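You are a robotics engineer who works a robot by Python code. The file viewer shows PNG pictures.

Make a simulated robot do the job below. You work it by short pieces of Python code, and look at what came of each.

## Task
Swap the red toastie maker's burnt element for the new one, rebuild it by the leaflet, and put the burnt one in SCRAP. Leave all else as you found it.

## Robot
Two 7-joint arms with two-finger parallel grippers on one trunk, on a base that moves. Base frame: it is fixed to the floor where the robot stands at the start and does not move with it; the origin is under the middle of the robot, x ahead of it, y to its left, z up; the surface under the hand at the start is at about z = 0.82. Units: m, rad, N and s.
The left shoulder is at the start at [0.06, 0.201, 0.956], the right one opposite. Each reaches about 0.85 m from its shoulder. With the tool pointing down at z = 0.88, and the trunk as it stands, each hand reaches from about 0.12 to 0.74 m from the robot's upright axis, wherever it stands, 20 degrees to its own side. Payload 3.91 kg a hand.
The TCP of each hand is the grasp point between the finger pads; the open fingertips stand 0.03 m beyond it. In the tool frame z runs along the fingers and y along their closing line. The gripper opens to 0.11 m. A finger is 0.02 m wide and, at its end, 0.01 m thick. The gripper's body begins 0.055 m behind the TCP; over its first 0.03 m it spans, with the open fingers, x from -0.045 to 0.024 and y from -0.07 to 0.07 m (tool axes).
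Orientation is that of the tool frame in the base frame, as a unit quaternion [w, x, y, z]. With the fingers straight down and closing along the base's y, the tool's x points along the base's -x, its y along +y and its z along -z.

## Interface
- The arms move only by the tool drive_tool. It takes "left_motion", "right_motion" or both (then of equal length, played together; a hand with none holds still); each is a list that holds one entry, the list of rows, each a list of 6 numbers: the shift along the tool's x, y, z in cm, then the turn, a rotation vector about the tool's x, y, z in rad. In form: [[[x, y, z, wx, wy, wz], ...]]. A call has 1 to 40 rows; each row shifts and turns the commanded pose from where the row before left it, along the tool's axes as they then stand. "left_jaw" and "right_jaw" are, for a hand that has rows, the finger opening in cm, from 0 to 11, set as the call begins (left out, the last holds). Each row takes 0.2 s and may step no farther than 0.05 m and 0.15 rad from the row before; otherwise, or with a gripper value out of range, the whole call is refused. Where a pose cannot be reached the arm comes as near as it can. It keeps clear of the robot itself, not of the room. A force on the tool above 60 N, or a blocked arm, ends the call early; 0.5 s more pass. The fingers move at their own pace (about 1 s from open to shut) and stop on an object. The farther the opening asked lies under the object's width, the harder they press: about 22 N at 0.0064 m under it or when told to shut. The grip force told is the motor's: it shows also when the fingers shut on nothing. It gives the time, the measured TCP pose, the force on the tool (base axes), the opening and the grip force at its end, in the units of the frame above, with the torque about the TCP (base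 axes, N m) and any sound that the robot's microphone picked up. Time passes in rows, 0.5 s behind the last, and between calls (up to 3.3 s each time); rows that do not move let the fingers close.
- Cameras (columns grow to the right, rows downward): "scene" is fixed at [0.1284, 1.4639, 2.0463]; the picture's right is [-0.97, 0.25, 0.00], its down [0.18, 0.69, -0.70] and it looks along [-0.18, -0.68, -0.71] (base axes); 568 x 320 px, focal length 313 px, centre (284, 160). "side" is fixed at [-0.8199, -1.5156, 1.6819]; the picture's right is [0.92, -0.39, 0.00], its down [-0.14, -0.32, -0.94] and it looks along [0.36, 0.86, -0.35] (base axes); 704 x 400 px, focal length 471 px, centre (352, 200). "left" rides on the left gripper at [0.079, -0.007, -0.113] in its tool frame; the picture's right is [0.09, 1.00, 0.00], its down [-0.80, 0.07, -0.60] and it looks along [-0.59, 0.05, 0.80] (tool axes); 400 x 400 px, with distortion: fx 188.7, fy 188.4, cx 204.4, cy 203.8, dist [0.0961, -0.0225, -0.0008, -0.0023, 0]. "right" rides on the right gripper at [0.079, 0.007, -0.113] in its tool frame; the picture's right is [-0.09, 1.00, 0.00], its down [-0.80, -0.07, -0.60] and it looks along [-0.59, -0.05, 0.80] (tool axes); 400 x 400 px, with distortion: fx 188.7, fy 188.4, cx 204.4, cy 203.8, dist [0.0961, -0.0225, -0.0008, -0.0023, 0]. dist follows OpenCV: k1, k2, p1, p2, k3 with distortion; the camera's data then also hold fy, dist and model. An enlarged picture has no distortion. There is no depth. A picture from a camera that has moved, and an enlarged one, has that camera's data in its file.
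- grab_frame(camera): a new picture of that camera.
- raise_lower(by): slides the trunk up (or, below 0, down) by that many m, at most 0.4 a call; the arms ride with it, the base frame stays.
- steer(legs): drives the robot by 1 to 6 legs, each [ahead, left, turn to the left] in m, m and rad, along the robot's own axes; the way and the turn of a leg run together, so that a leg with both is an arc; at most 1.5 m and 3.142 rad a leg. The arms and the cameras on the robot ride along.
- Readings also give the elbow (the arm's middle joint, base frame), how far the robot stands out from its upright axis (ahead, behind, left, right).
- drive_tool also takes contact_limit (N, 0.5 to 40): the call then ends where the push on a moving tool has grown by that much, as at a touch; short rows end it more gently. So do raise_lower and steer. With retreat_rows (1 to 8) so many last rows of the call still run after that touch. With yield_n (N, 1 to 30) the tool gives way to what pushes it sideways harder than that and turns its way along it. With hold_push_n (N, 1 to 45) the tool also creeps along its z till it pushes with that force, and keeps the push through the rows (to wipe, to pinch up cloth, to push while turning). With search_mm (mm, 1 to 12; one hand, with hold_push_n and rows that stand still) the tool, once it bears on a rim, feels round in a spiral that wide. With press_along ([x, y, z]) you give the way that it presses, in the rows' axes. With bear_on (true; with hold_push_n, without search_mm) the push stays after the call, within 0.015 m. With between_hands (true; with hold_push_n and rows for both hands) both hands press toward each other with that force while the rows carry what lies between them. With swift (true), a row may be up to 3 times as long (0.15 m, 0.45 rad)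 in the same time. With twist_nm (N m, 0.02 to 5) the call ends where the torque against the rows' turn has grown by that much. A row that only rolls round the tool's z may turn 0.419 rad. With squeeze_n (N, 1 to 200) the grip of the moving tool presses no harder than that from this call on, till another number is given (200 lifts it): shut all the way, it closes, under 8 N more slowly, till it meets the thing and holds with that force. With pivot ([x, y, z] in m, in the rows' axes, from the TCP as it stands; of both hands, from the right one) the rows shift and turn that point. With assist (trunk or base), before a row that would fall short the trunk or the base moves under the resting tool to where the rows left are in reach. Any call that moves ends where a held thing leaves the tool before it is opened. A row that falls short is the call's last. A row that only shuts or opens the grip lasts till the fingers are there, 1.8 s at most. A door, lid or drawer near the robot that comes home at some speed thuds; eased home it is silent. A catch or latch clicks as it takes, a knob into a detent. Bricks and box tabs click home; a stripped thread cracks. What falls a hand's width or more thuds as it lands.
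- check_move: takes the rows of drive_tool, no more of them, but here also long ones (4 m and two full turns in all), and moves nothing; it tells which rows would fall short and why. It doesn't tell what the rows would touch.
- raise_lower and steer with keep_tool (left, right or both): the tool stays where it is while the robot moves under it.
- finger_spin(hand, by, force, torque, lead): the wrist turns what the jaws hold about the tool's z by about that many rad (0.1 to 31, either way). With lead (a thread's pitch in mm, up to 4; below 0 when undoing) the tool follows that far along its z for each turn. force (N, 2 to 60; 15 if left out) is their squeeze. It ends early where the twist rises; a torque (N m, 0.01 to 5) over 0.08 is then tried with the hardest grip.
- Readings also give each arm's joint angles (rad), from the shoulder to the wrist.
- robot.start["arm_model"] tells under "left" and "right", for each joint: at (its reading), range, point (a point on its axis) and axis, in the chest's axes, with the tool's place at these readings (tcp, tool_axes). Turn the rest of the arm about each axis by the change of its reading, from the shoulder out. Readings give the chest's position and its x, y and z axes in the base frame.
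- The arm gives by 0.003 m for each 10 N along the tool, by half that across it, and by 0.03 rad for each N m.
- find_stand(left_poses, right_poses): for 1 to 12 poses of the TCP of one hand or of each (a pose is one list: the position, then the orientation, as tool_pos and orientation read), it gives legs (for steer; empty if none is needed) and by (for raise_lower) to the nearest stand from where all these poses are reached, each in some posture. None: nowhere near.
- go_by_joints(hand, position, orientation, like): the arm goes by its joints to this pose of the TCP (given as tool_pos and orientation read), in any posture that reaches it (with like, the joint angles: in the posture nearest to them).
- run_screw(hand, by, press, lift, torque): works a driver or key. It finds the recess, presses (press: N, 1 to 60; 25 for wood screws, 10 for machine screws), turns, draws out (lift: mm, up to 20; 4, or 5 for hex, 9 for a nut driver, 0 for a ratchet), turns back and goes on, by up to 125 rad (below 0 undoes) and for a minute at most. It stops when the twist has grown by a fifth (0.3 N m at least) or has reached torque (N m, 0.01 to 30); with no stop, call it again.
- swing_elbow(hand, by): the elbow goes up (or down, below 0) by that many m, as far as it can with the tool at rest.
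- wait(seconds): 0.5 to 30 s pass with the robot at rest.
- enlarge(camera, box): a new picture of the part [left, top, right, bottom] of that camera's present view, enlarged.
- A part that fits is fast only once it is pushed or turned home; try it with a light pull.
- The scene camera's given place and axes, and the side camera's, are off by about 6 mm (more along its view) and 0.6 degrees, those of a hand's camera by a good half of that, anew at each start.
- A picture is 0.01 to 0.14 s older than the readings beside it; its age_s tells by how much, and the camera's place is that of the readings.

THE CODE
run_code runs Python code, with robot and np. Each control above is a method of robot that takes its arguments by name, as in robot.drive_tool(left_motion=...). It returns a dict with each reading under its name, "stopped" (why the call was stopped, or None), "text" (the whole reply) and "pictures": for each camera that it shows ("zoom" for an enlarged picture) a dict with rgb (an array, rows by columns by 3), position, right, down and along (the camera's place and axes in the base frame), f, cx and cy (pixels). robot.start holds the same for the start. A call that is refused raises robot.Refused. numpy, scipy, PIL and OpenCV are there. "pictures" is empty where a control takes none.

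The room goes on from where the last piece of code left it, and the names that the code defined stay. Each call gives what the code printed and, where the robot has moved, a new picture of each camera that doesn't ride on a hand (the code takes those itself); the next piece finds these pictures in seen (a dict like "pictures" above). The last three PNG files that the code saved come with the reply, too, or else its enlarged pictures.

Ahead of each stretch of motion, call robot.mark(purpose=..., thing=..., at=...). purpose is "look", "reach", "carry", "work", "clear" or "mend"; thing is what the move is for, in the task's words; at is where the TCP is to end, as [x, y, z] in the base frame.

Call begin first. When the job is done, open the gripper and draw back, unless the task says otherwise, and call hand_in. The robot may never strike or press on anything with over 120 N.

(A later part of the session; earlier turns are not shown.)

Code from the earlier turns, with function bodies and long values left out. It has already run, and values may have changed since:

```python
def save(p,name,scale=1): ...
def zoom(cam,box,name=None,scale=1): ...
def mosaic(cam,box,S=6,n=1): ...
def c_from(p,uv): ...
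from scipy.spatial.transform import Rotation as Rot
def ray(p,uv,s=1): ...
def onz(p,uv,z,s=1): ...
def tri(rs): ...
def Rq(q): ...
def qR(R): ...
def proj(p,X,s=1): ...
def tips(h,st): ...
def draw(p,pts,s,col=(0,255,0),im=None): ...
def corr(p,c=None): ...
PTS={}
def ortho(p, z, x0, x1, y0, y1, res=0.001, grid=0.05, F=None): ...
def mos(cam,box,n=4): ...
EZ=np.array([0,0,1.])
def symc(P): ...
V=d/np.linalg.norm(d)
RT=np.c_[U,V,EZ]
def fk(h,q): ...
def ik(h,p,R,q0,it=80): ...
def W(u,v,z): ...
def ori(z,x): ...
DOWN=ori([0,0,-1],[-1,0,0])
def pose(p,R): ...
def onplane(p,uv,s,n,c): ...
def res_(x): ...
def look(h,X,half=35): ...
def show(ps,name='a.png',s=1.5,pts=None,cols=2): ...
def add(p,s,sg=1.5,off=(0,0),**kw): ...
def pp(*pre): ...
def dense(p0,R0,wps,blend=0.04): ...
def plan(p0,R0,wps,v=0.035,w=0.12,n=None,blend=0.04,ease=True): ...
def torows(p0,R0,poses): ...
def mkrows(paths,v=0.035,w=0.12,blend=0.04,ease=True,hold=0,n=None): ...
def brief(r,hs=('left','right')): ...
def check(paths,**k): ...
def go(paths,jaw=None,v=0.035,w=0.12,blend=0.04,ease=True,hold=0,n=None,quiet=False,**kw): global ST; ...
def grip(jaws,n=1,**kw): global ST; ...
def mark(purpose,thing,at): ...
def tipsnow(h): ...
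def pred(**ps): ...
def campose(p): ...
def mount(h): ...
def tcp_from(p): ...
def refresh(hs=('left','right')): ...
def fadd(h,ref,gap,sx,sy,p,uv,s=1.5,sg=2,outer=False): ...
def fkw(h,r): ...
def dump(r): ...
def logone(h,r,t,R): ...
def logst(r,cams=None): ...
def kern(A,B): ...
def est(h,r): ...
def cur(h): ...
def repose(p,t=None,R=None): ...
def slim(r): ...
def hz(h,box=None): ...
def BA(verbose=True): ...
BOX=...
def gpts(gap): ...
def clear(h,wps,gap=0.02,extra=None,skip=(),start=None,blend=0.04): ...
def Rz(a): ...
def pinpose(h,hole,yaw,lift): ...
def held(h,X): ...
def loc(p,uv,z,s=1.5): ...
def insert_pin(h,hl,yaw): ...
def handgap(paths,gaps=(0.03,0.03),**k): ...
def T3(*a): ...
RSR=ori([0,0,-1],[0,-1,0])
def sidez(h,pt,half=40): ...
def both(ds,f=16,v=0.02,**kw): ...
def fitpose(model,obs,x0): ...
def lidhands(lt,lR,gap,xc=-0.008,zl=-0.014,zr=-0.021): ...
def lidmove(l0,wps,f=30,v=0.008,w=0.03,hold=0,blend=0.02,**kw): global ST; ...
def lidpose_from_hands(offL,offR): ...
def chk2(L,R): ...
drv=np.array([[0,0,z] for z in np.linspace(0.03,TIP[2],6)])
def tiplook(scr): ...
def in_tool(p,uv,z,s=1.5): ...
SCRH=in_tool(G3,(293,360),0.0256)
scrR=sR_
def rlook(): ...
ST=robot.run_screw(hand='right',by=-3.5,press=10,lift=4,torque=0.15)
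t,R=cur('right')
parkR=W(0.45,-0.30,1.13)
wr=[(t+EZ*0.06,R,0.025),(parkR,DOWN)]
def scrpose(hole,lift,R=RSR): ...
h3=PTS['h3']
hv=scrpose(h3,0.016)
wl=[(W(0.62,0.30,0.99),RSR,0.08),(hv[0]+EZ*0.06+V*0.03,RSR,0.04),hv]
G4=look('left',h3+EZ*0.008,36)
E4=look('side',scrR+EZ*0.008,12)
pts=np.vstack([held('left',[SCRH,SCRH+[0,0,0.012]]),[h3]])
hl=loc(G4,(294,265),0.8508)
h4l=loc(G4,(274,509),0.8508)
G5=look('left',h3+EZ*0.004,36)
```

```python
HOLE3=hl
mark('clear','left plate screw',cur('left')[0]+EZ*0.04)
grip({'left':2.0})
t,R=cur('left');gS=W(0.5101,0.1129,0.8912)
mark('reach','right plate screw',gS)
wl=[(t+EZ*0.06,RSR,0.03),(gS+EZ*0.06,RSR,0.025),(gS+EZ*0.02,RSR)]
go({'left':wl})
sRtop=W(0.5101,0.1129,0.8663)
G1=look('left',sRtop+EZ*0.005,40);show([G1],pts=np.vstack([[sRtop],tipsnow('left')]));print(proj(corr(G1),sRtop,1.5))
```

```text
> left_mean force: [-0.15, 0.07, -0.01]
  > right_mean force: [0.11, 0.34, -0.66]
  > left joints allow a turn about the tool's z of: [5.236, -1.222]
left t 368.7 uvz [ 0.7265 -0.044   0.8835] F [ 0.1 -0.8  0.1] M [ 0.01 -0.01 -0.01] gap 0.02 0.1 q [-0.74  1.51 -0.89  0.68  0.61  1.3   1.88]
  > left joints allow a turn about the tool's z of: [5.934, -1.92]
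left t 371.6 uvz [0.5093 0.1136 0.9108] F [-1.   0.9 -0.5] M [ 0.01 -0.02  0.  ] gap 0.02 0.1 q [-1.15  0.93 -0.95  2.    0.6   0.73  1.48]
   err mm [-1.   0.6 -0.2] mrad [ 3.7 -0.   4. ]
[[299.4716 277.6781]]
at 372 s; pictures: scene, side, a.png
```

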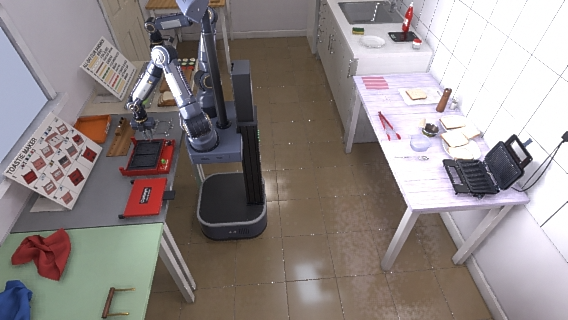

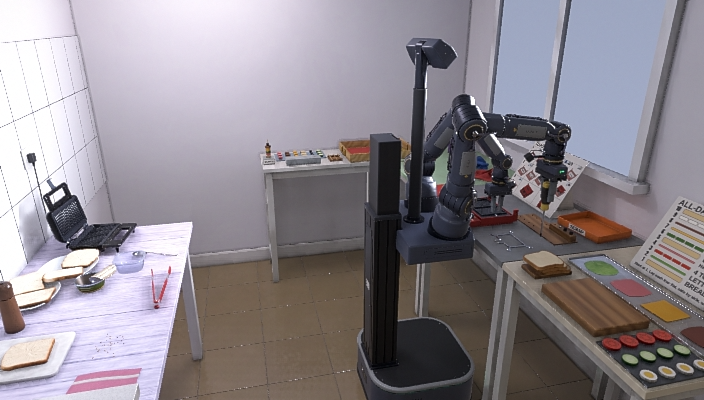

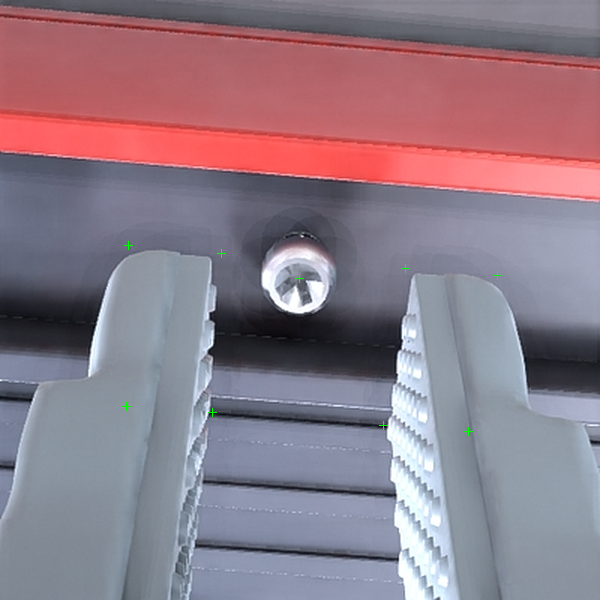

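```python
sc=loc(G1,(299,289),0.8665)@RT;wa=loc(G1,(300,176),0.865)@RT;fr=loc(G1,(300,357),0.8685)@RT;print(sc,wa,fr)
gS=W(sc[0],wa[1]+0.0116,0.8912);print(gS@RT)
go({'left':[(gS+EZ*0.011,RSR,0.001),(gS,RSR)]},v=0.005,contact_limit=4)
if not ST['stopped']:
    grip({'left':0},squeeze_n=15)
    G2=look('left',sRtop,36);SCRST2=slim(ST)
    t,R=cur('left')
    mark('carry','right plate screw',t+EZ*0.03)
    go({'left':[(t+EZ*0.022,None)]},v=0.004,contact_limit=7)
    G3=look('left',sRtop+EZ*0.01,36);show([G2,G3],pts=False)
```

```text
[0.51   0.1143 0.8665] [0.5111 0.1008 0.865 ] [0.5092 0.1224 0.8685]
[0.51   0.1124 0.8912]
  > left joints allow a turn about the tool's z of: [5.934, -1.92]
left t 373.0 uvz [0.5098 0.1125 0.8931] F [-0.6  0.3  0.5] M [-0.01  0.02 -0.01] gap 0.02 0.1 q [-1.1   0.96 -0.89  2.01  0.63  0.68  1.44]
   err mm [0.4 0.1 1. ] mrad [-2.3  1.5 -3.8]
  > left_mean force: [-0.16, 0.52, 0.04]
  > right_mean force: [-0.04, -0.01, -0.77]
  > left joints allow a turn about the tool's z of: [5.934, -1.92]
left t 374.6 uvz [0.5094 0.1122 0.8932] F [-1.   2.   0.1] M [ 0.03  0.02 -0.01] gap 0.0084 11.7 q [-1.1   0.96 -0.9   2.01  0.63  0.67  1.44]
  > left joints allow a turn about the tool's z of: [5.934, -1.92]
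left t 376.5 uvz [0.5092 0.1128 0.9139] F [-0.7 -0.  -0.5] M [ 0.   -0.01  0.  ] gap 0.0084 11.9 q [-1.15  0.92 -0.95  2.    0.59  0.73  1.47]
   err mm [-0.3  1.  -0.1] mrad
at 377 s; pictures: scene, side, a.png
```

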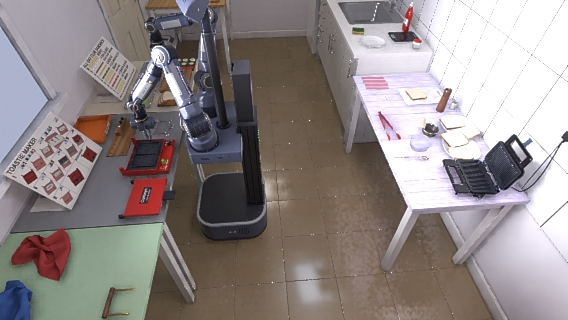

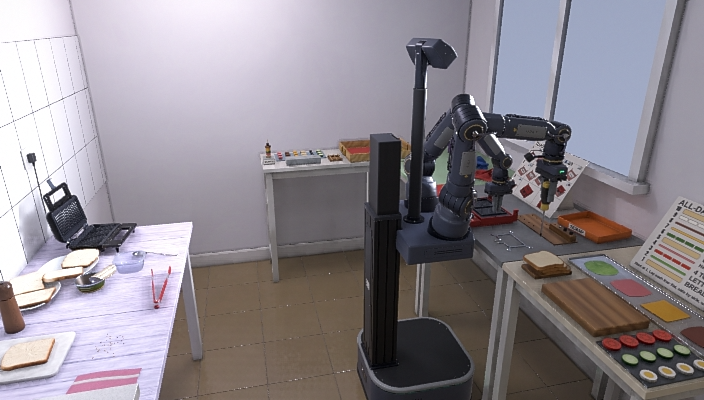

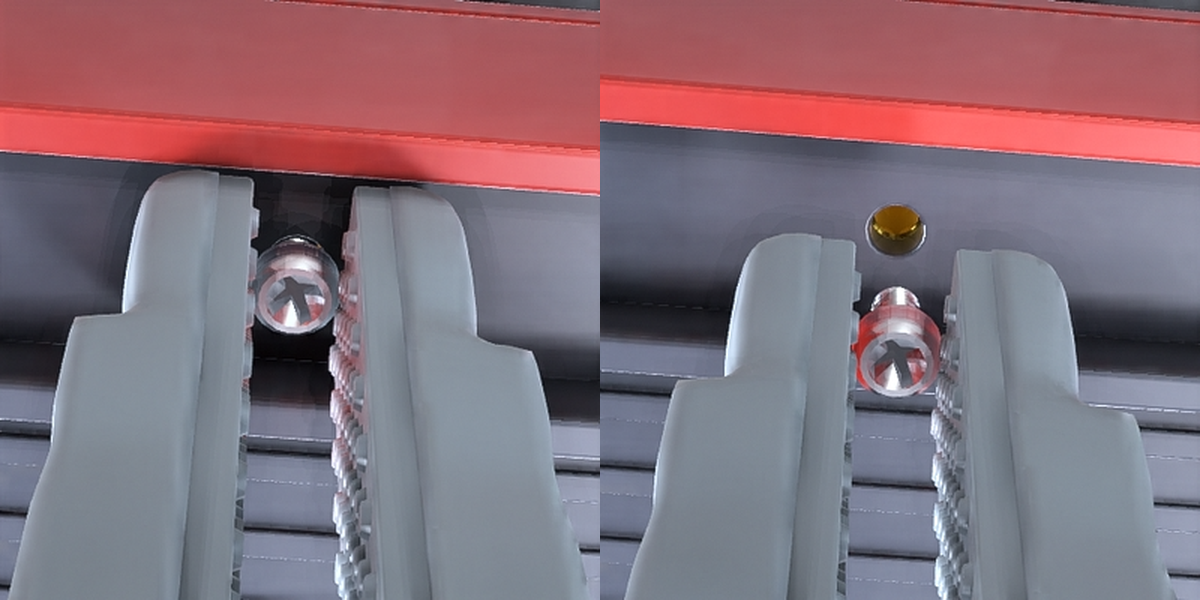

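```python
G3R=G3
SCRH=in_tool(G3,(298,363),0.0256);print(SCRH,'hole',loc(G3,(295,230),0.8583)@RT)
t,R=cur('left');hv=scrpose(h4l,0.016)
mark('carry','right plate screw',scrpose(h4l,0.002)[0])
go({'left':[(t+EZ*0.04,RSR,0.025),(hv[0]+EZ*0.045,RSR,0.025),hv]})
G4=look('left',h4l+EZ*0.008,36)
pts=np.vstack([held('left',[SCRH,SCRH+[0,0,0.012]]),[h4l]]);show([G4],pts=pts);print(proj(corr(G4),pts,1.5))
```

```text
[-0.0012 -0.0001  0.0256] hole [0.5106 0.1137 0.8583]
  > left joints allow a turn about the tool's z of: [5.236, -1.222]
left t 379.3 uvz [ 0.727  -0.011   0.8965] F [ 0.7  0.4 -0.4] M [-0.06 -0.   -0.01] gap 0.0084 11.3 q [-0.74  1.42 -0.87  0.81  0.58  1.26  1.8 ]
   err mm [ 1.5 -0.4  0.6] mrad [-6.2  2.1 -2.7]
[[287.05   352.1993]
 [287.1919 295.8188]
 [299.6001 264.1054]]
at 379 s; pictures: scene, side, a.png
```

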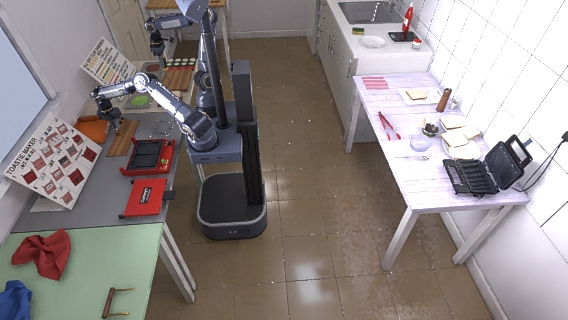

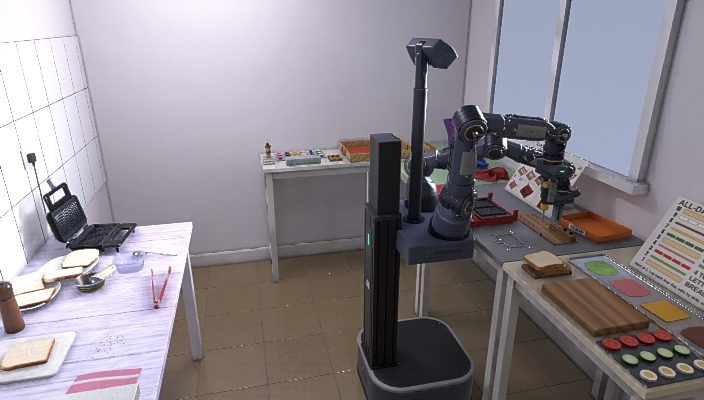

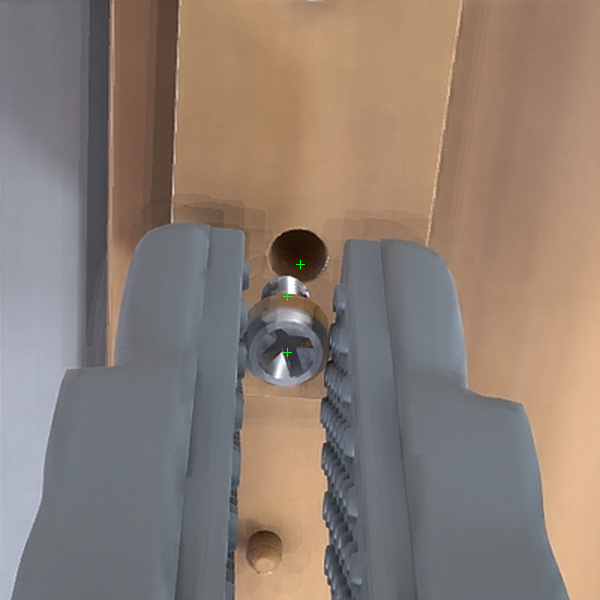

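```python
hl=loc(G4,(298,255),0.8508);print(hl@RT)
def halfR(h,Rt,k=0.5):
    R=cur(h)[1];return Rot.from_rotvec(k*Rot.from_matrix(Rt@R.T).as_rotvec()).as_matrix()@R
Rh=halfR('left',RSR)
go({'left':[scrpose(hl,0.011,Rh)+(0.001,),scrpose(hl,0.002,Rh)]},v=0.004,contact_limit=3)
G5=look('left',h4l+EZ*0.004,36);show([G5],pts=False);HOLE4=hl
m1=mos('scene',[115,128,185,182],n=3);save(m1,'b.png',2.5)
```

```text
[ 0.7264 -0.0105  0.8508]
  > left joints allow a turn about the tool's z of: [5.236, -1.222]
left t 380.8 uvz [ 0.7255 -0.0116  0.8833] F [ 0.8 -0.5 -1.7] M [ 0.04 -0.   -0.04] gap 0.0084 11.0 q [-0.74  1.44 -0.86  0.83  0.59  1.23  1.79]
   err mm [-1.2 -0.3  0.1] mrad [-1.7  1.7 -3.6]
at 381 s; pictures: scene, side, a.png, b.png
```

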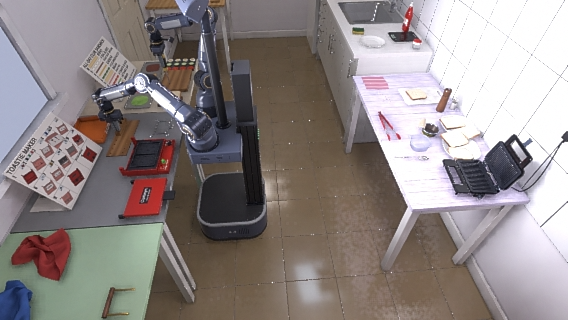

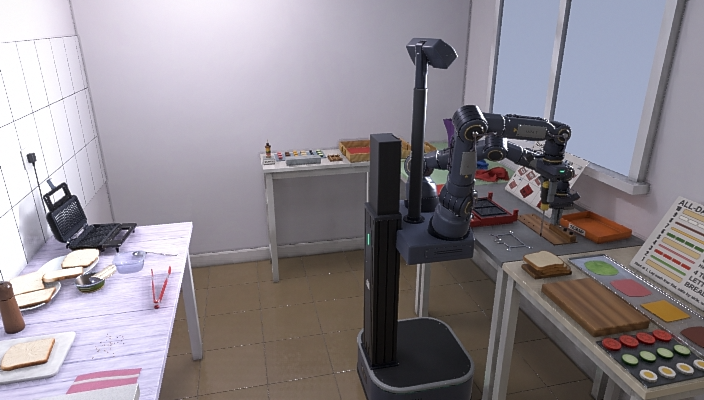

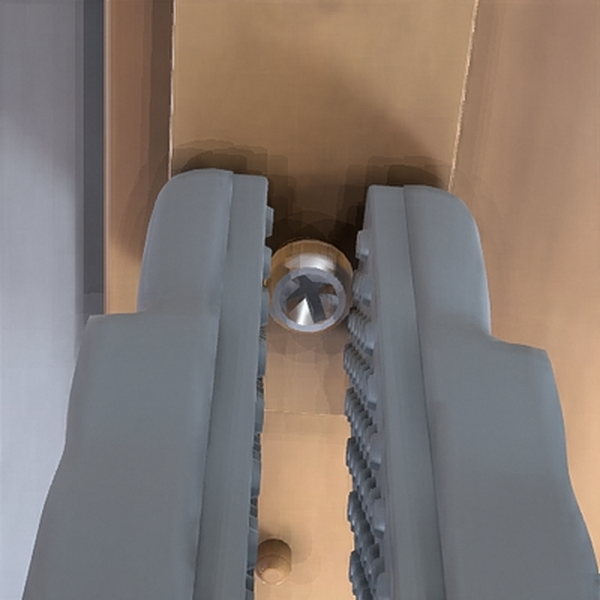

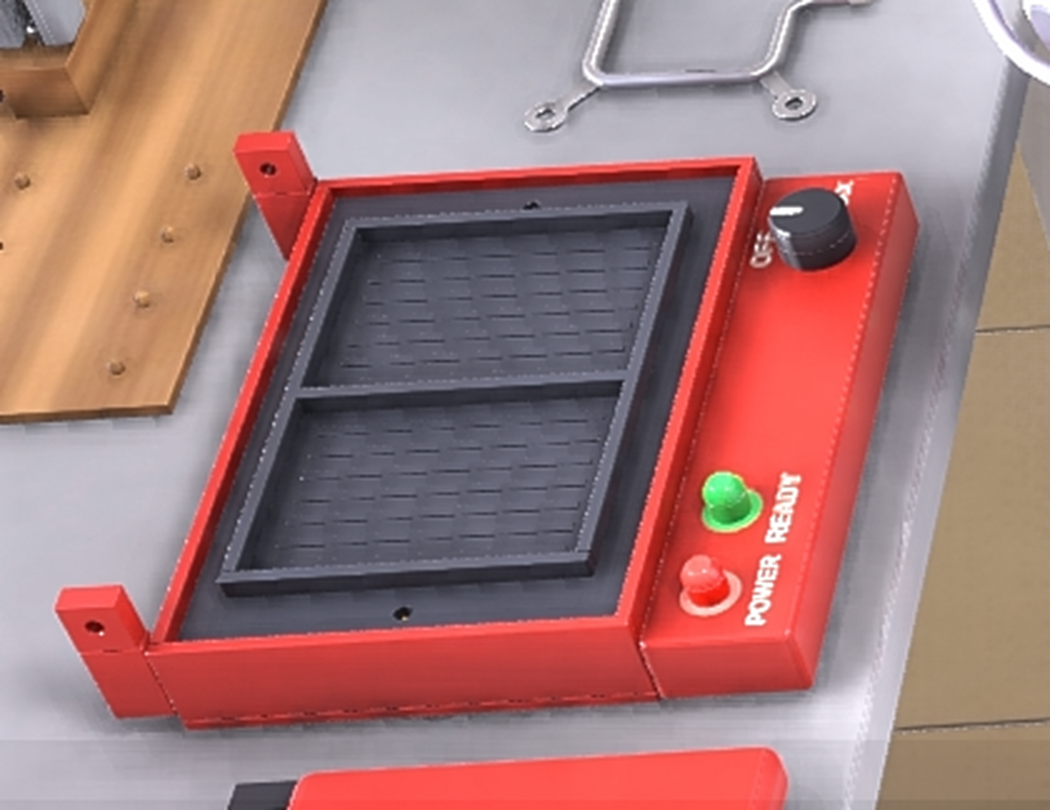

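```python
mark('clear','right plate screw',cur('left')[0]+EZ*0.04)
grip({'left':2.0})
t,R=cur('left');gP=W(0.510,0.2163,0.8905)
mark('reach','grill plate',gP)
go({'left':[(t+EZ*0.06,RSR,0.03),(gP+EZ*0.06,DOWN,0.025),(gP+EZ*0.025,DOWN)]})
P1=hz('left',[60,20,340,300]);P2=look('left',W(0.49,0.216,0.868),50)
pts=np.array([W(u,0.2163,0.8685) for u in(0.455,0.48,0.51,0.54,0.565)]);show([P1,P2],pts=np.vstack([pts,tipsnow('left')]))
```

```text
> left_mean force: [-0.13, 0.04, -0.1]
  > right_mean force: [0.15, 0.29, -0.69]
  > left joints allow a turn about the tool's z of: [5.236, -1.222]
left t 381.6 uvz [ 0.7254 -0.0114  0.8832] F [-0.6 -0.3  0.3] M [ 0.01 -0.02  0.01] gap 0.0204 0.0 q [-0.74  1.44 -0.86  0.82  0.58  1.23  1.8 ]
  > left joints allow a turn about the tool's z of: [4.014, -3.84]
left t 386.2 uvz [0.511  0.2147 0.9141] F [ 0.1  0.1 -0.4] M [ 0.    0.04 -0.01] gap 0.0204 0.0 q [-0.73  0.62 -0.71  2.1   0.08  0.59  0.05]
   err mm [ 1.9 -2.3 -2.4] mrad [-2.4 -1.2 -1.3]
at 386 s; pictures: scene, side, a.png
```

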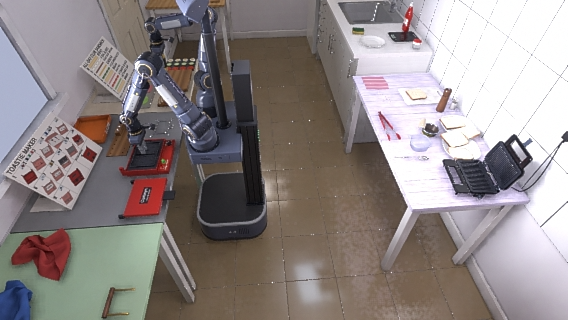

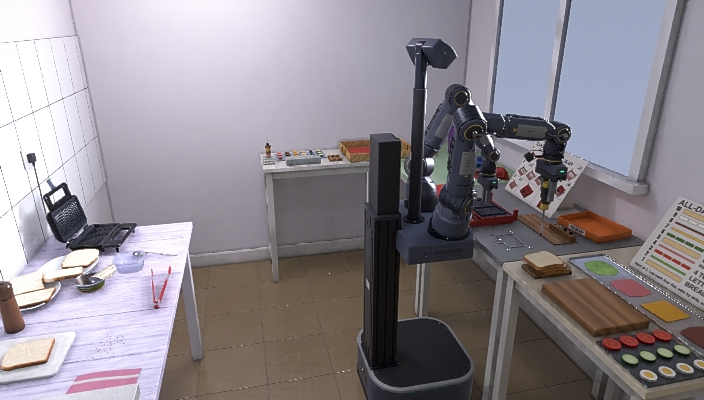

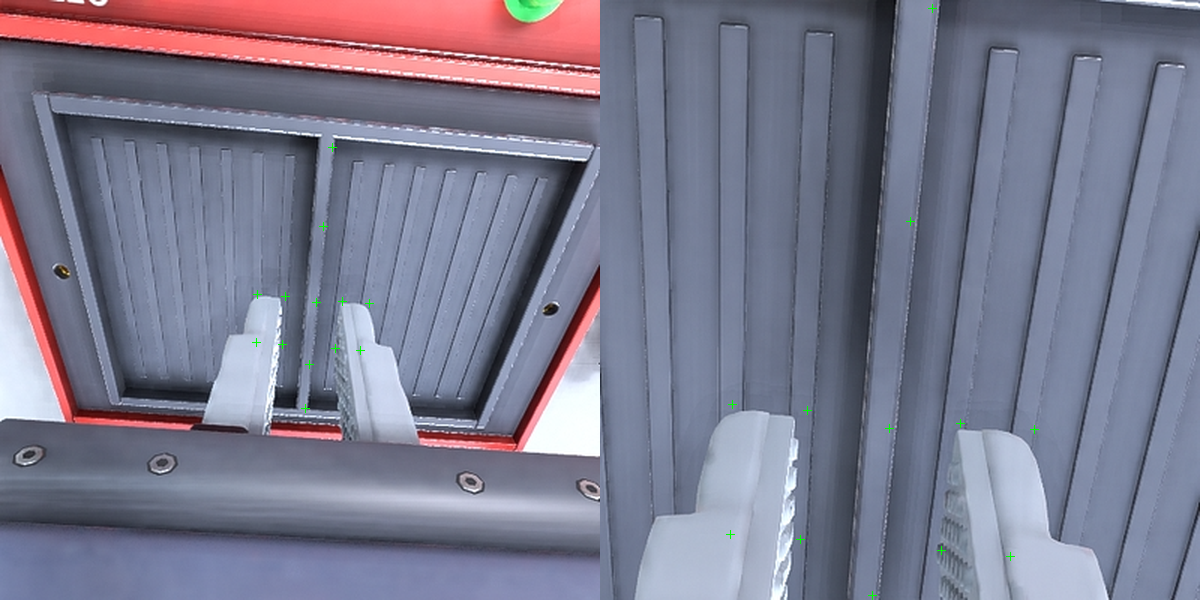

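```python
def tipsnow(h):
    t,R=cur(h);g=ST[h+'_finger_gap']/2
    return np.array([t+R@[x,sy*y,0.03] for sy in(-1,1) for y in (g,g+0.01) for x in (0.01,-0.01)])
a_=loc(P1,(62,271),0.8583)@RT;b_=loc(P1,(550,309),0.8583)@RT;print(a_,b_,(a_+b_)/2,np.linalg.norm(a_-b_))
r1=loc(P2,(317,5),0.8685)@RT;r2=loc(P2,(263,595),0.8685)@RT;print(r1,r2)
c=(a_+b_)/2;yaw=np.degrees(np.arctan2(-(b_-a_)[0],(b_-a_)[1]));print(yaw,np.degrees(np.arctan2((r2-r1)[1],(r2-r1)[0])))
gP=W(c[0],(r1[1]+r2[1])/2,0.8908);RP=Rz(yaw*0.7)@DOWN
go({'left':[(gP,RP)]},v=0.007,contact_limit=5)
grip({'left':0},squeeze_n=200)
PLST=slim(ST);P3=hz('left',[60,20,340,300])
```

```text
[0.5098 0.1121 0.8583] [0.5092 0.3178 0.8583] [0.5095 0.2149 0.8583] 0.20565280899829688
[0.4548 0.2145 0.8685] [0.5402 0.2149 0.8685]
0.16530287040568026 0.2843693046233381
  > left joints allow a turn about the tool's z of: [4.014, -3.84]
left t 387.9 uvz [0.5091 0.2159 0.8915] F [-0.1  0.3  1.1] M [0.   0.   0.02] gap 0.0204 0.0 q [-0.68  0.67 -0.67  2.12  0.1   0.51  0.04]
   err mm [-0.6  0.2  0.1] mrad [-2.5 -0.7  5.2]
  > left_mean force: [-0.07, -0.12, 0.15]
  > right_mean force: [0.03, 0.15, -1.04]
  > left joints allow a turn about the tool's z of: [4.014, -3.84]
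left t 388.7 uvz [0.5083 0.2151 0.89  ] F [ 0.1 -1.3  0.2] M [-0.   -0.04 -0.05] gap 0.0048 22.3 q [-0.68  0.67 -0.67  2.12  0.1   0.51  0.04]
at 389 s; pictures: scene, side, 624_zoom.png
```

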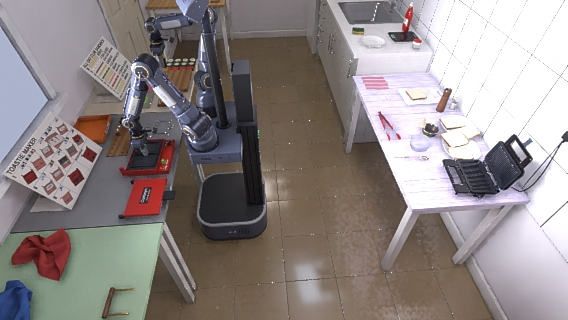

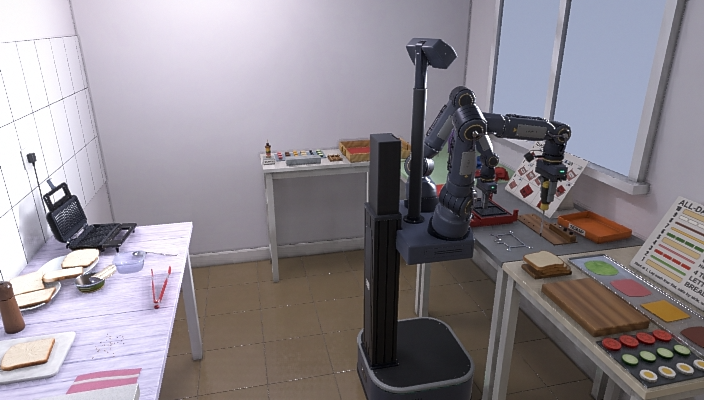

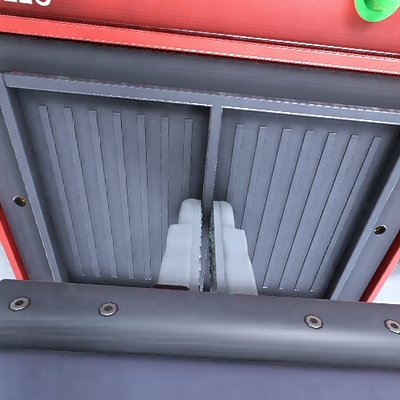

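```python
if ST['left_finger_gap']>0.002 and ST['left_finger_gap']<0.009:
    t,R=cur('left')
    mark('carry','grill plate',W(0.47,0.77,0.86))
    go({'left':[(t+EZ*0.04,None)]},v=0.005,contact_limit=14,hold=2)
P4=hz('left',[60,20,340,300]);show([P3,P4],pts=False)
m1=mos('scene',[115,128,185,182],n=2);save(m1,'b.png',2.2)
```

```text
> left_mean force: [-0.04, -0.65, -4.52]
  > right_mean force: [-0.15, -0.07, -1.42]
  > left joints allow a turn about the tool's z of: [3.84, -3.84]
left t 391.3 uvz [0.5084 0.2165 0.9321] F [-1.1 -0.7 -4.4] M [0.01 0.03 0.01] gap 0.0048 22.4 q [-0.79  0.58 -0.76  2.1   0.07  0.64  0.06]
   err mm [-1.2  2.4  1.1] mrad
at 391 s; pictures: scene, side, a.png, b.png
```

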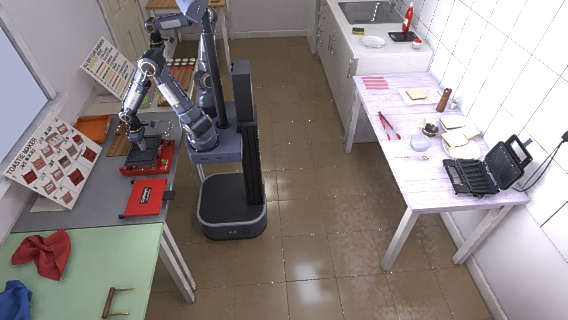

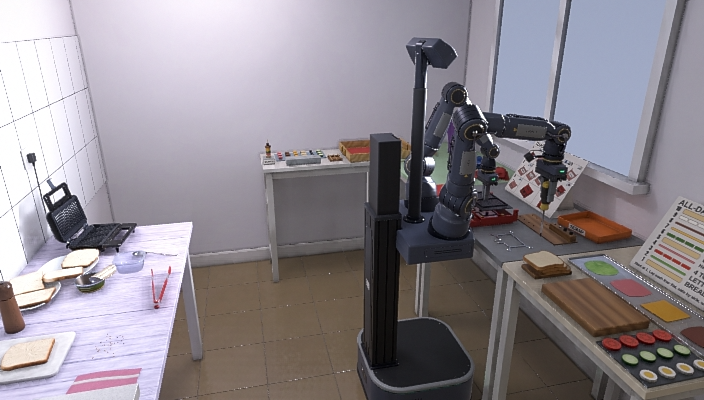

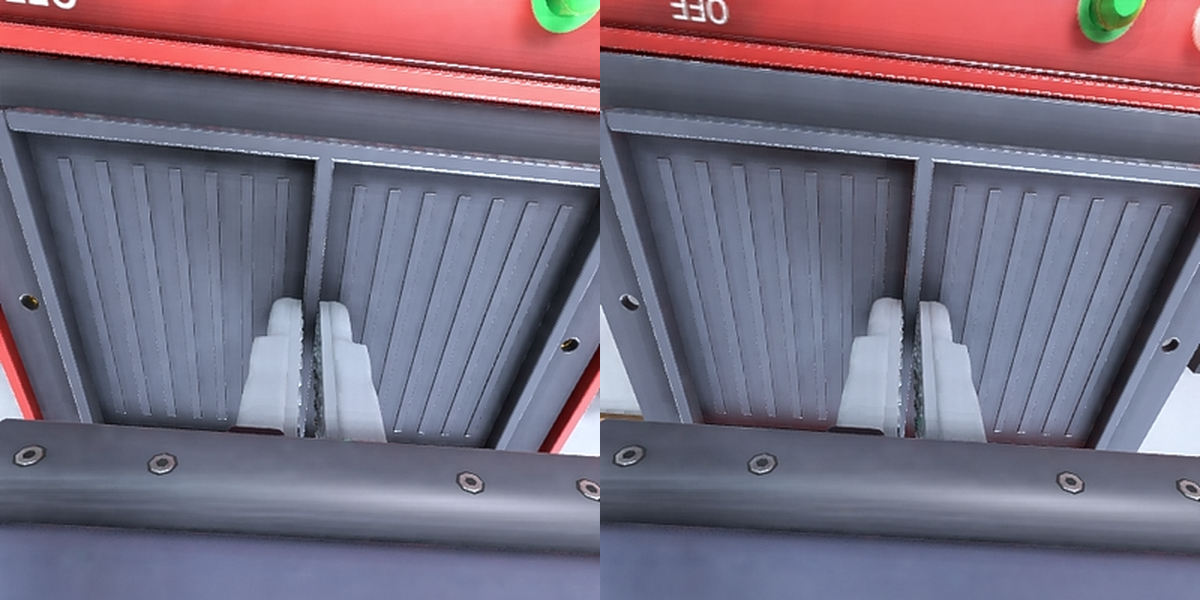

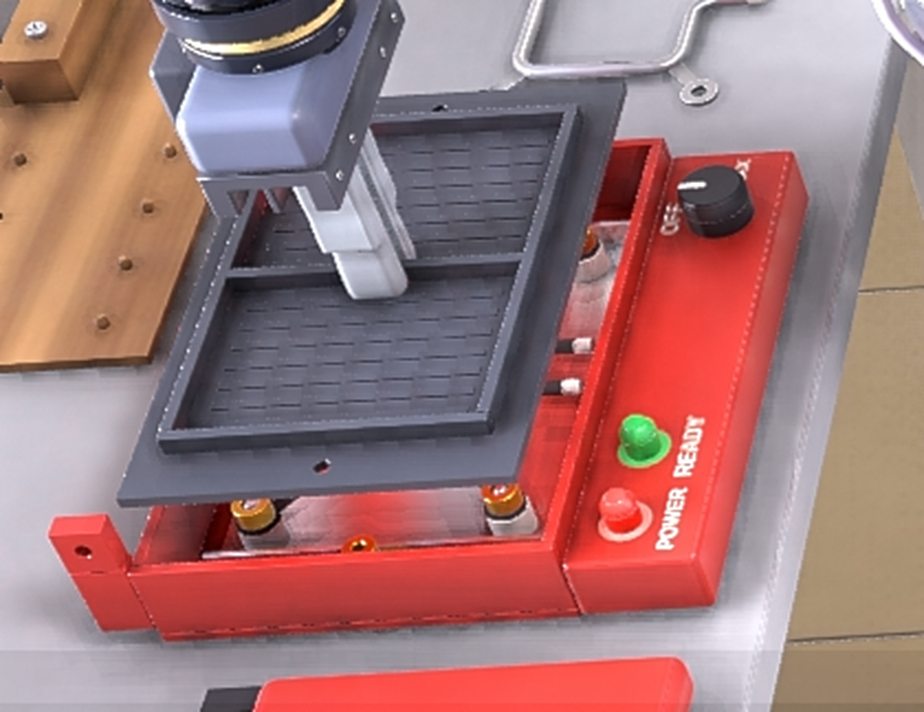

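```python
PLIFT=slim(ST);P4ref=P4
t,R=cur('left');restP=W(0.657,0.482,0.856)
mark('carry','grill plate',restP)
go({'left':[(t+EZ*0.025,RP,0.02),(restP+EZ*0.095,RP,0.04),(restP+EZ*0.012,RP)]},v=0.025)
go({'left':[(restP-EZ*0.006,RP)]},v=0.004,contact_limit=4.5)
PREST=slim(ST);P5=hz('left',[60,20,340,300]);show([P5],pts=False)
m1=mos('scene',[118,133,178,178],n=4);save(m1,'b.png',3.2)
m2=mos('side',[462,192,520,228],n=4);save(m2,'c.png',3.5)
```

```text
> left joints allow a turn about the tool's z of: [2.967, -4.014]
left t 395.3 uvz [0.658  0.4805 0.8696] F [-0.3 -0.2 -4.2] M [ 0.02  0.03 -0.01] gap 0.0048 22.1 q [ 0.08  0.88 -0.62  1.31  0.19  0.89 -0.57]
   err mm [ 0.9 -1.8 -0.3] mrad [ 4.5 -3.1 -2.5]
STOPPED: stopped in row 7 (left hand): the force on the tool changed by as much as was asked; the commanded pose now lies on the row's line, as far along as the tool got
  > left joints allow a turn about the tool's z of: [2.967, -4.014]
  > stopped in row 7 (left hand): the force on the tool changed by as much as was asked; the commanded pose now lies on the row's line, as far along as the tool got
left t 397.1 uvz [0.6573 0.483  0.8579] F [ 0.7  0.4 -1.4] M [-0.01  0.2   0.06] gap 0.0048 21.9 q [ 0.11  0.9  -0.6   1.3   0.2   0.87 -0.58]
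   err mm [1.2 1.6 6.2] mrad [-2.3 -2.8 -3.7]
at 397 s; pictures: scene, side, a.png, b.png, c.png
```

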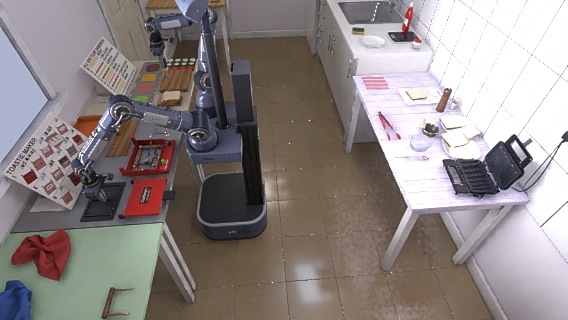

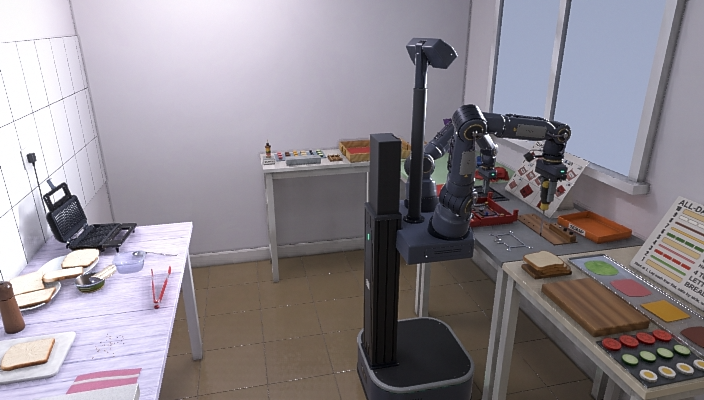

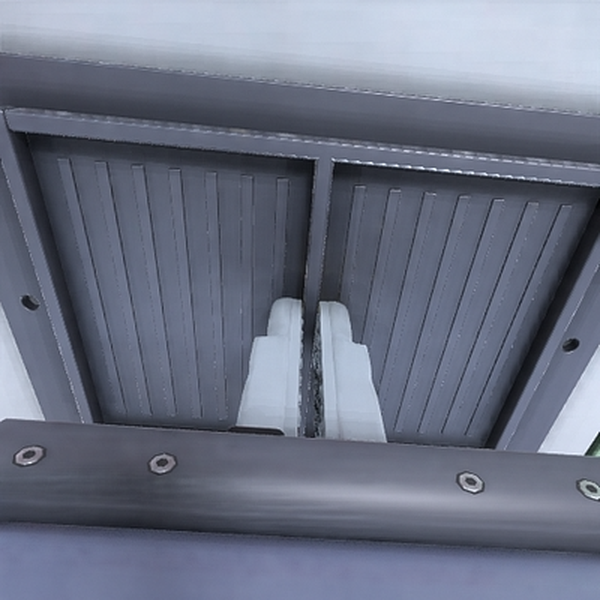

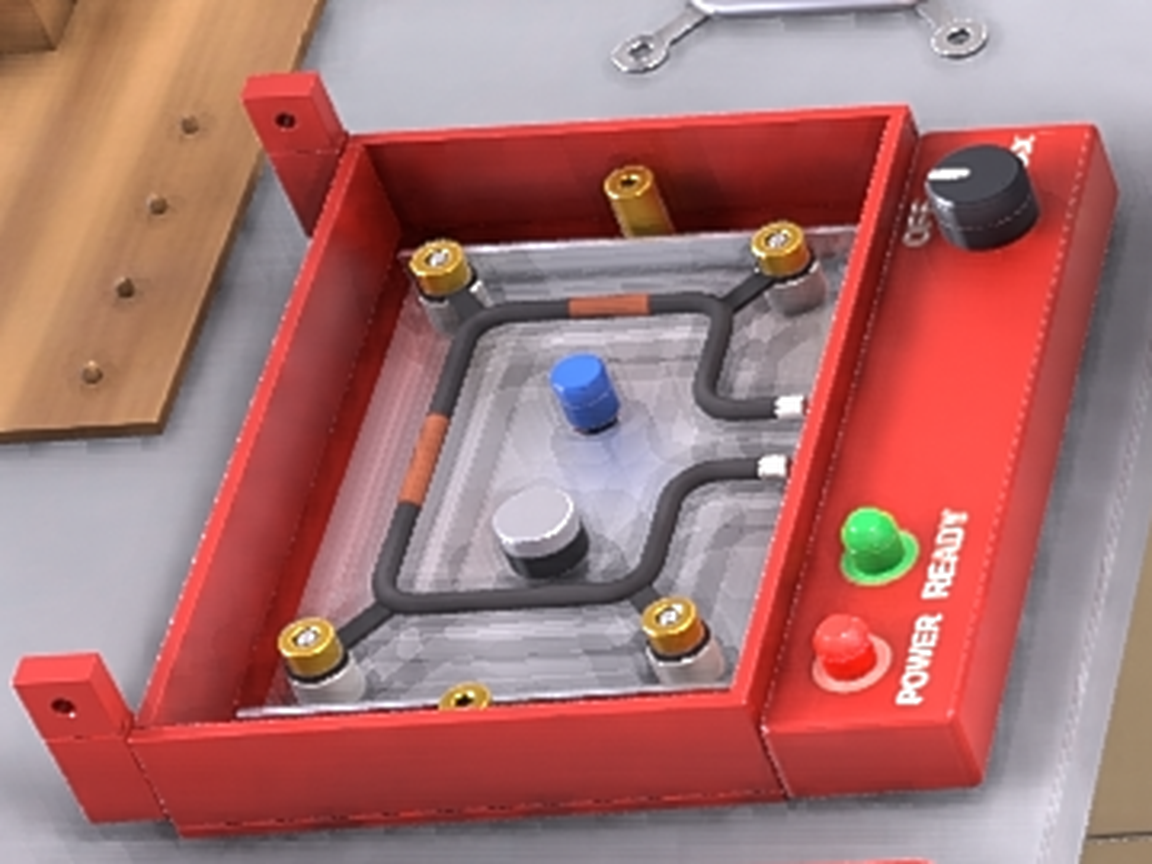

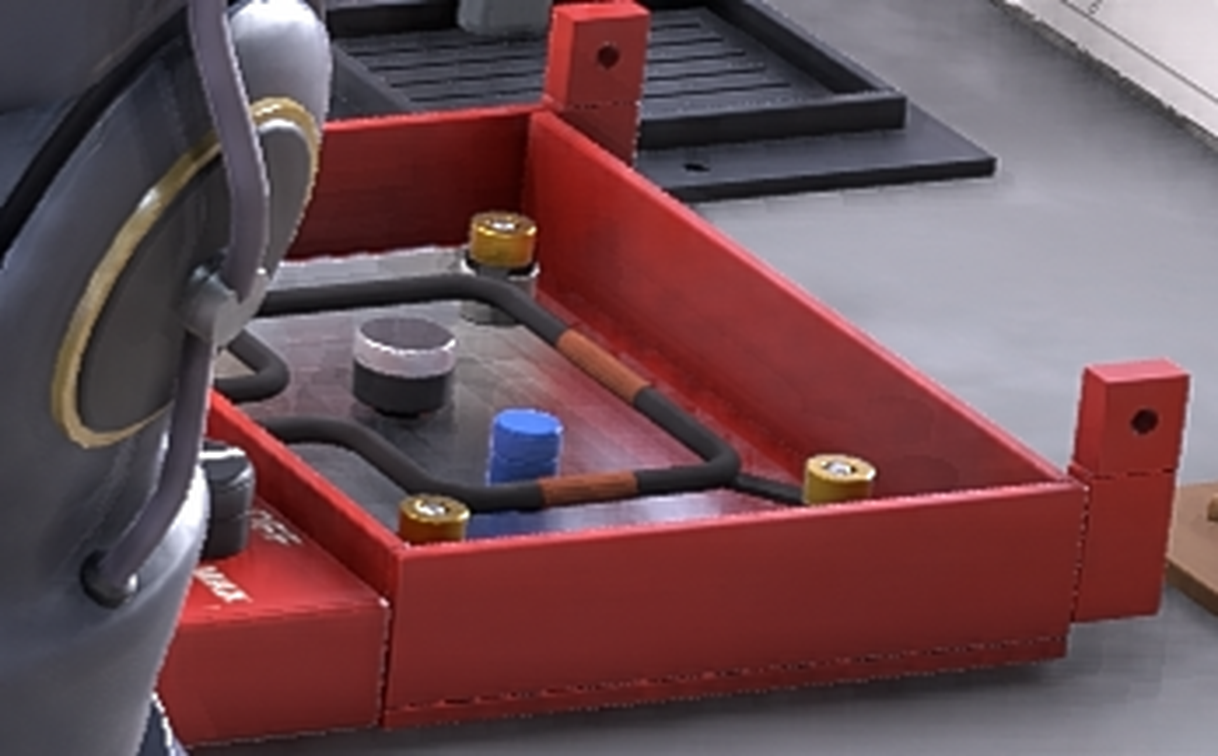

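```python
for k,a_,b_ in[('BL',(307,638),(503,222)),('BR',(437,261),(839,466)),('FR',(779,241),(434,508)),('thermo',(536,521),(405,335)),('blue',(578,375),(527,421)),('burn back L',(408,500),(567,340)),('burn back R',(435,417),(642,392)),('burn right B',(570,306),(636,483)),('burn right F',(649,303),(541,492)),('holeR',(285,121),(1145,421))]:
    print(k,*T3((m1,a_,3.2),(m2,b_,3.5)))
print('FL',onplane(m1,(668,618),3.2,EZ,0.851)@RT,'boss',onplane(m1,(630,181),3.2,EZ,0.855)@RT)
for uv in[(503,222),(503,262),(470,240),(537,240),(503,272),(500,300)]: print(uv,onplane(m2,uv,3.5,V,0.2905)@RT)
```

```text
BL [0.558  0.2916 0.8537] [np.float64(0.1), np.float64(0.1)]
BR [0.5583 0.1419 0.8536] [np.float64(0.2), np.float64(0.2)]
FR [0.462  0.141  0.8535] [np.float64(0.4), np.float64(0.4)]
thermo [0.5096 0.2453 0.8481] [np.float64(0.5), np.float64(0.5)]
blue [0.5097 0.189  0.8498] [np.float64(0.4), np.float64(0.4)]
burn back L [0.5454 0.2353 0.8482] [np.float64(0.8), np.float64(0.8)]
burn back R [0.5458 0.2025 0.8485] [np.float64(0.6), np.float64(0.6)]
burn right B [0.5193 0.1573 0.8472] [np.float64(0.1), np.float64(0.1)]
burn right F [0.497  0.1577 0.8471] [np.float64(0.1), np.float64(0.1)]
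holeR [0.6042 0.1018 0.8755] [np.float64(0.7), np.float64(0.7)]
FL [0.4632 0.2893 0.851 ] boss [0.5092 0.1133 0.855 ]
(503, 222) [0.5574 0.2905 0.8543]
(503, 262) [0.5585 0.2905 0.8443]
(470, 240) [0.5495 0.2905 0.8505]
(537, 240) [0.5665 0.2905 0.849 ]
(503, 272) [0.5588 0.2905 0.8418]
(500, 300) [0.5587 0.2905 0.8348]
at 397 s; pictures: none, as the robot has not moved
```

```python
COL={'BL':W(0.5578,0.2908,0.8537),'FL':W(0.4618,0.2905,0.8537),'BR':W(0.5582,0.1410,0.8537),'FR':W(0.4621,0.1407,0.8537)}
mark('clear','grill plate',cur('left')[0]+EZ*0.05)
grip({'left':2.4})
t,R=cur('left');gC=COL['BL']+EZ*(0.03-0.0058)
mark('reach','brass collar',gC)
wl=[(t+EZ*0.09,R,0.04),(gC+EZ*0.07,RSR,0.025),(gC+EZ*0.027,RSR)]
BOX['postL']=([0.590,0.326,0.82],[0.611,0.337,0.888]);BOX['postR']=([0.590,0.096,0.82],[0.611,0.107,0.888]);BOX['tub']=([0.376,0.096,0.82],[0.592,0.337,0.866])
clear('left',wl,0.024)
go({'left':wl})
G1=look('left',COL['BL'],45);G2=hz('left',[0,0,400,400])
show([G1,G2],pts=np.vstack([list(COL.values()),tipsnow('left')]));print(proj(corr(G1),COL['BL'],1.5))
```

```text
> left_mean force: [0.29, -0.17, -0.89]
  > right_mean force: [0.17, -0.23, -0.93]
  > left joints allow a turn about the tool's z of: [2.967, -4.014]
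left t 397.9 uvz [0.6573 0.4832 0.8583] F [-0.4 -0.2  0.1] M [-0.02 -0.   -0.01] gap 0.0239 0.1 q [ 0.11  0.9  -0.6   1.3   0.2   0.88 -0.58]
left clear mm {('fing', 'table'): 8, ('fing', 'tub'): 8, ('fing', 'postL'): 27}
  > left joints allow a turn about the tool's z of: [5.236, -2.443]
left t 402.2 uvz [0.5569 0.2891 0.905 ] F [ 0.1 -0.1 -0.3] M [-0.01 -0.    0.01] gap 0.0239 0.1 q [-0.7   0.83 -1.04  1.94  0.54  0.72  1.03]
   err mm [-0.2 -0.5  1.6] mrad [-0.3  1.3  6.6]
[[299.461  296.4244]]
at 402 s; pictures: scene, side, a.png
```

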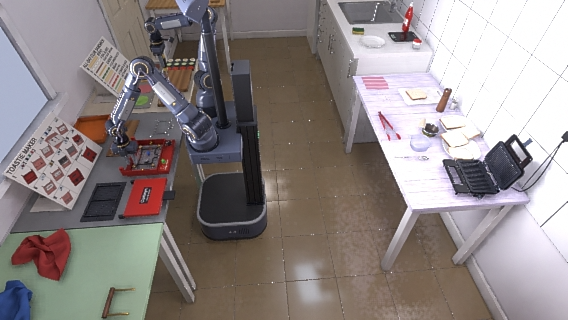

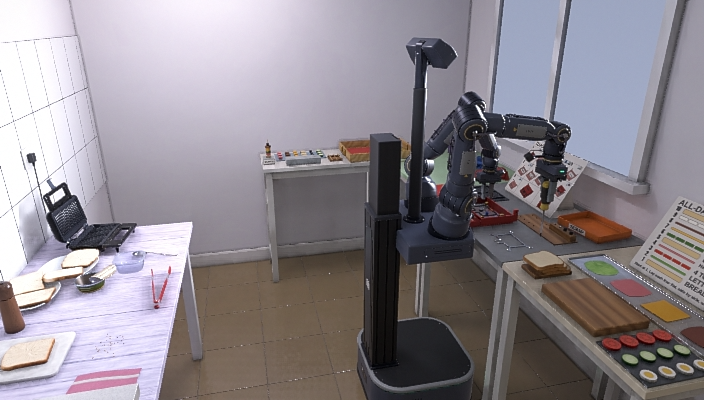

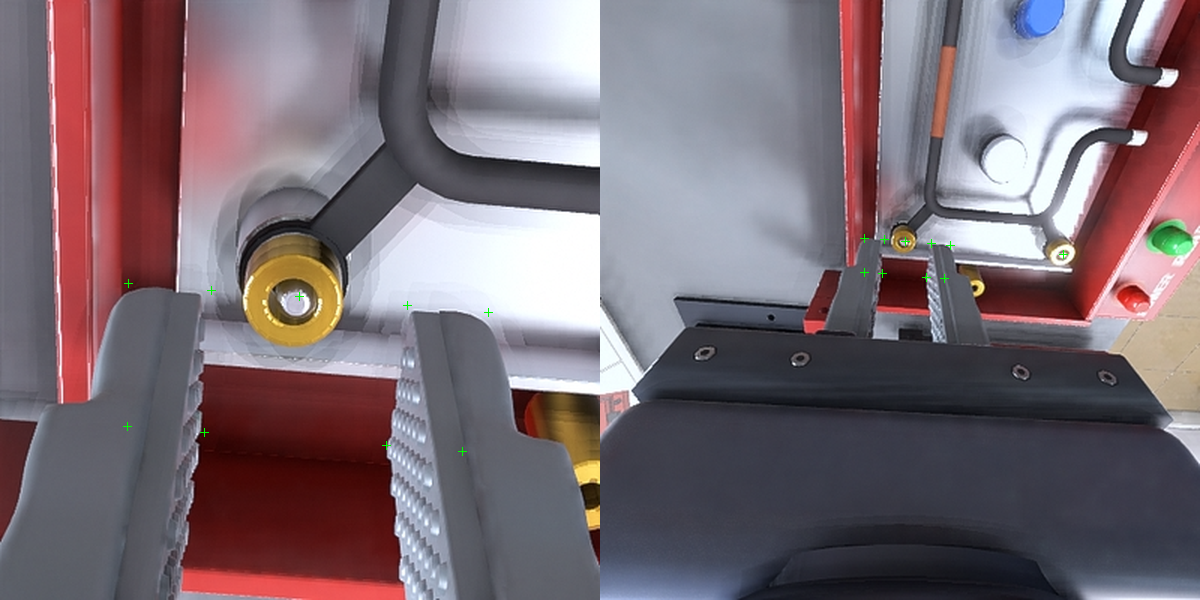

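```python
c=loc(G1,(294,301),0.8537);print(c@RT)
dC=c-COL['BL'];COL['BL']=c
gC=c+EZ*(0.03-0.0058)
go({'left':[(gC+EZ*0.012,RSR,0.001),(gC,RSR)]},v=0.006,contact_limit=4)
grip({'left':0},squeeze_n=200)
G2=look('left',COL['BL'],36);CST={'BL':slim(ST)}
t,R=cur('left')
mark('carry','brass collar',t+EZ*0.03)
go({'left':[(t+EZ*0.018,None)]},v=0.004,contact_limit=9)
G3=look('left',COL['BL']+EZ*0.008,36);show([G2,G3],pts=False)
```

```text
[0.5585 0.2916 0.8537]
  > left joints allow a turn about the tool's z of: [5.236, -2.443]
left t 404.0 uvz [0.5588 0.2886 0.877 ] F [-1.3  0.8  0.1] M [-0.01  0.02 -0.04] gap 0.0239 0.0 q [-0.62  0.88 -0.97  1.94  0.58  0.65  0.99]
   err mm [ 0.5 -0.8 -0.5] mrad [0.3 4.8 0.1]
  > left_mean force: [-0.94, 0.26, 0.32]
  > right_mean force: [0.04, -0.26, -0.63]
  > left joints allow a turn about the tool's z of: [5.236, -2.443]
left t 404.6 uvz [0.5591 0.2902 0.8787] F [-2.7 -1.2  0.7] M [-0.01  0.02  0.02] gap 0.013 21.4 q [-0.63  0.88 -0.97  1.94  0.58  0.65  0.99]
  > left joints allow a turn about the tool's z of: [5.236, -2.443]
left t 406.4 uvz [0.5578 0.2895 0.8971] F [ 1.  -0.   0.4] M [ 0.   -0.02 -0.02] gap 0.013 21.4 q [-0.67  0.84 -1.02  1.93  0.55  0.7   1.02]
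   err mm [0.1 0.4 0.4] mrad
at 406 s; pictures: scene, side, a.png
```

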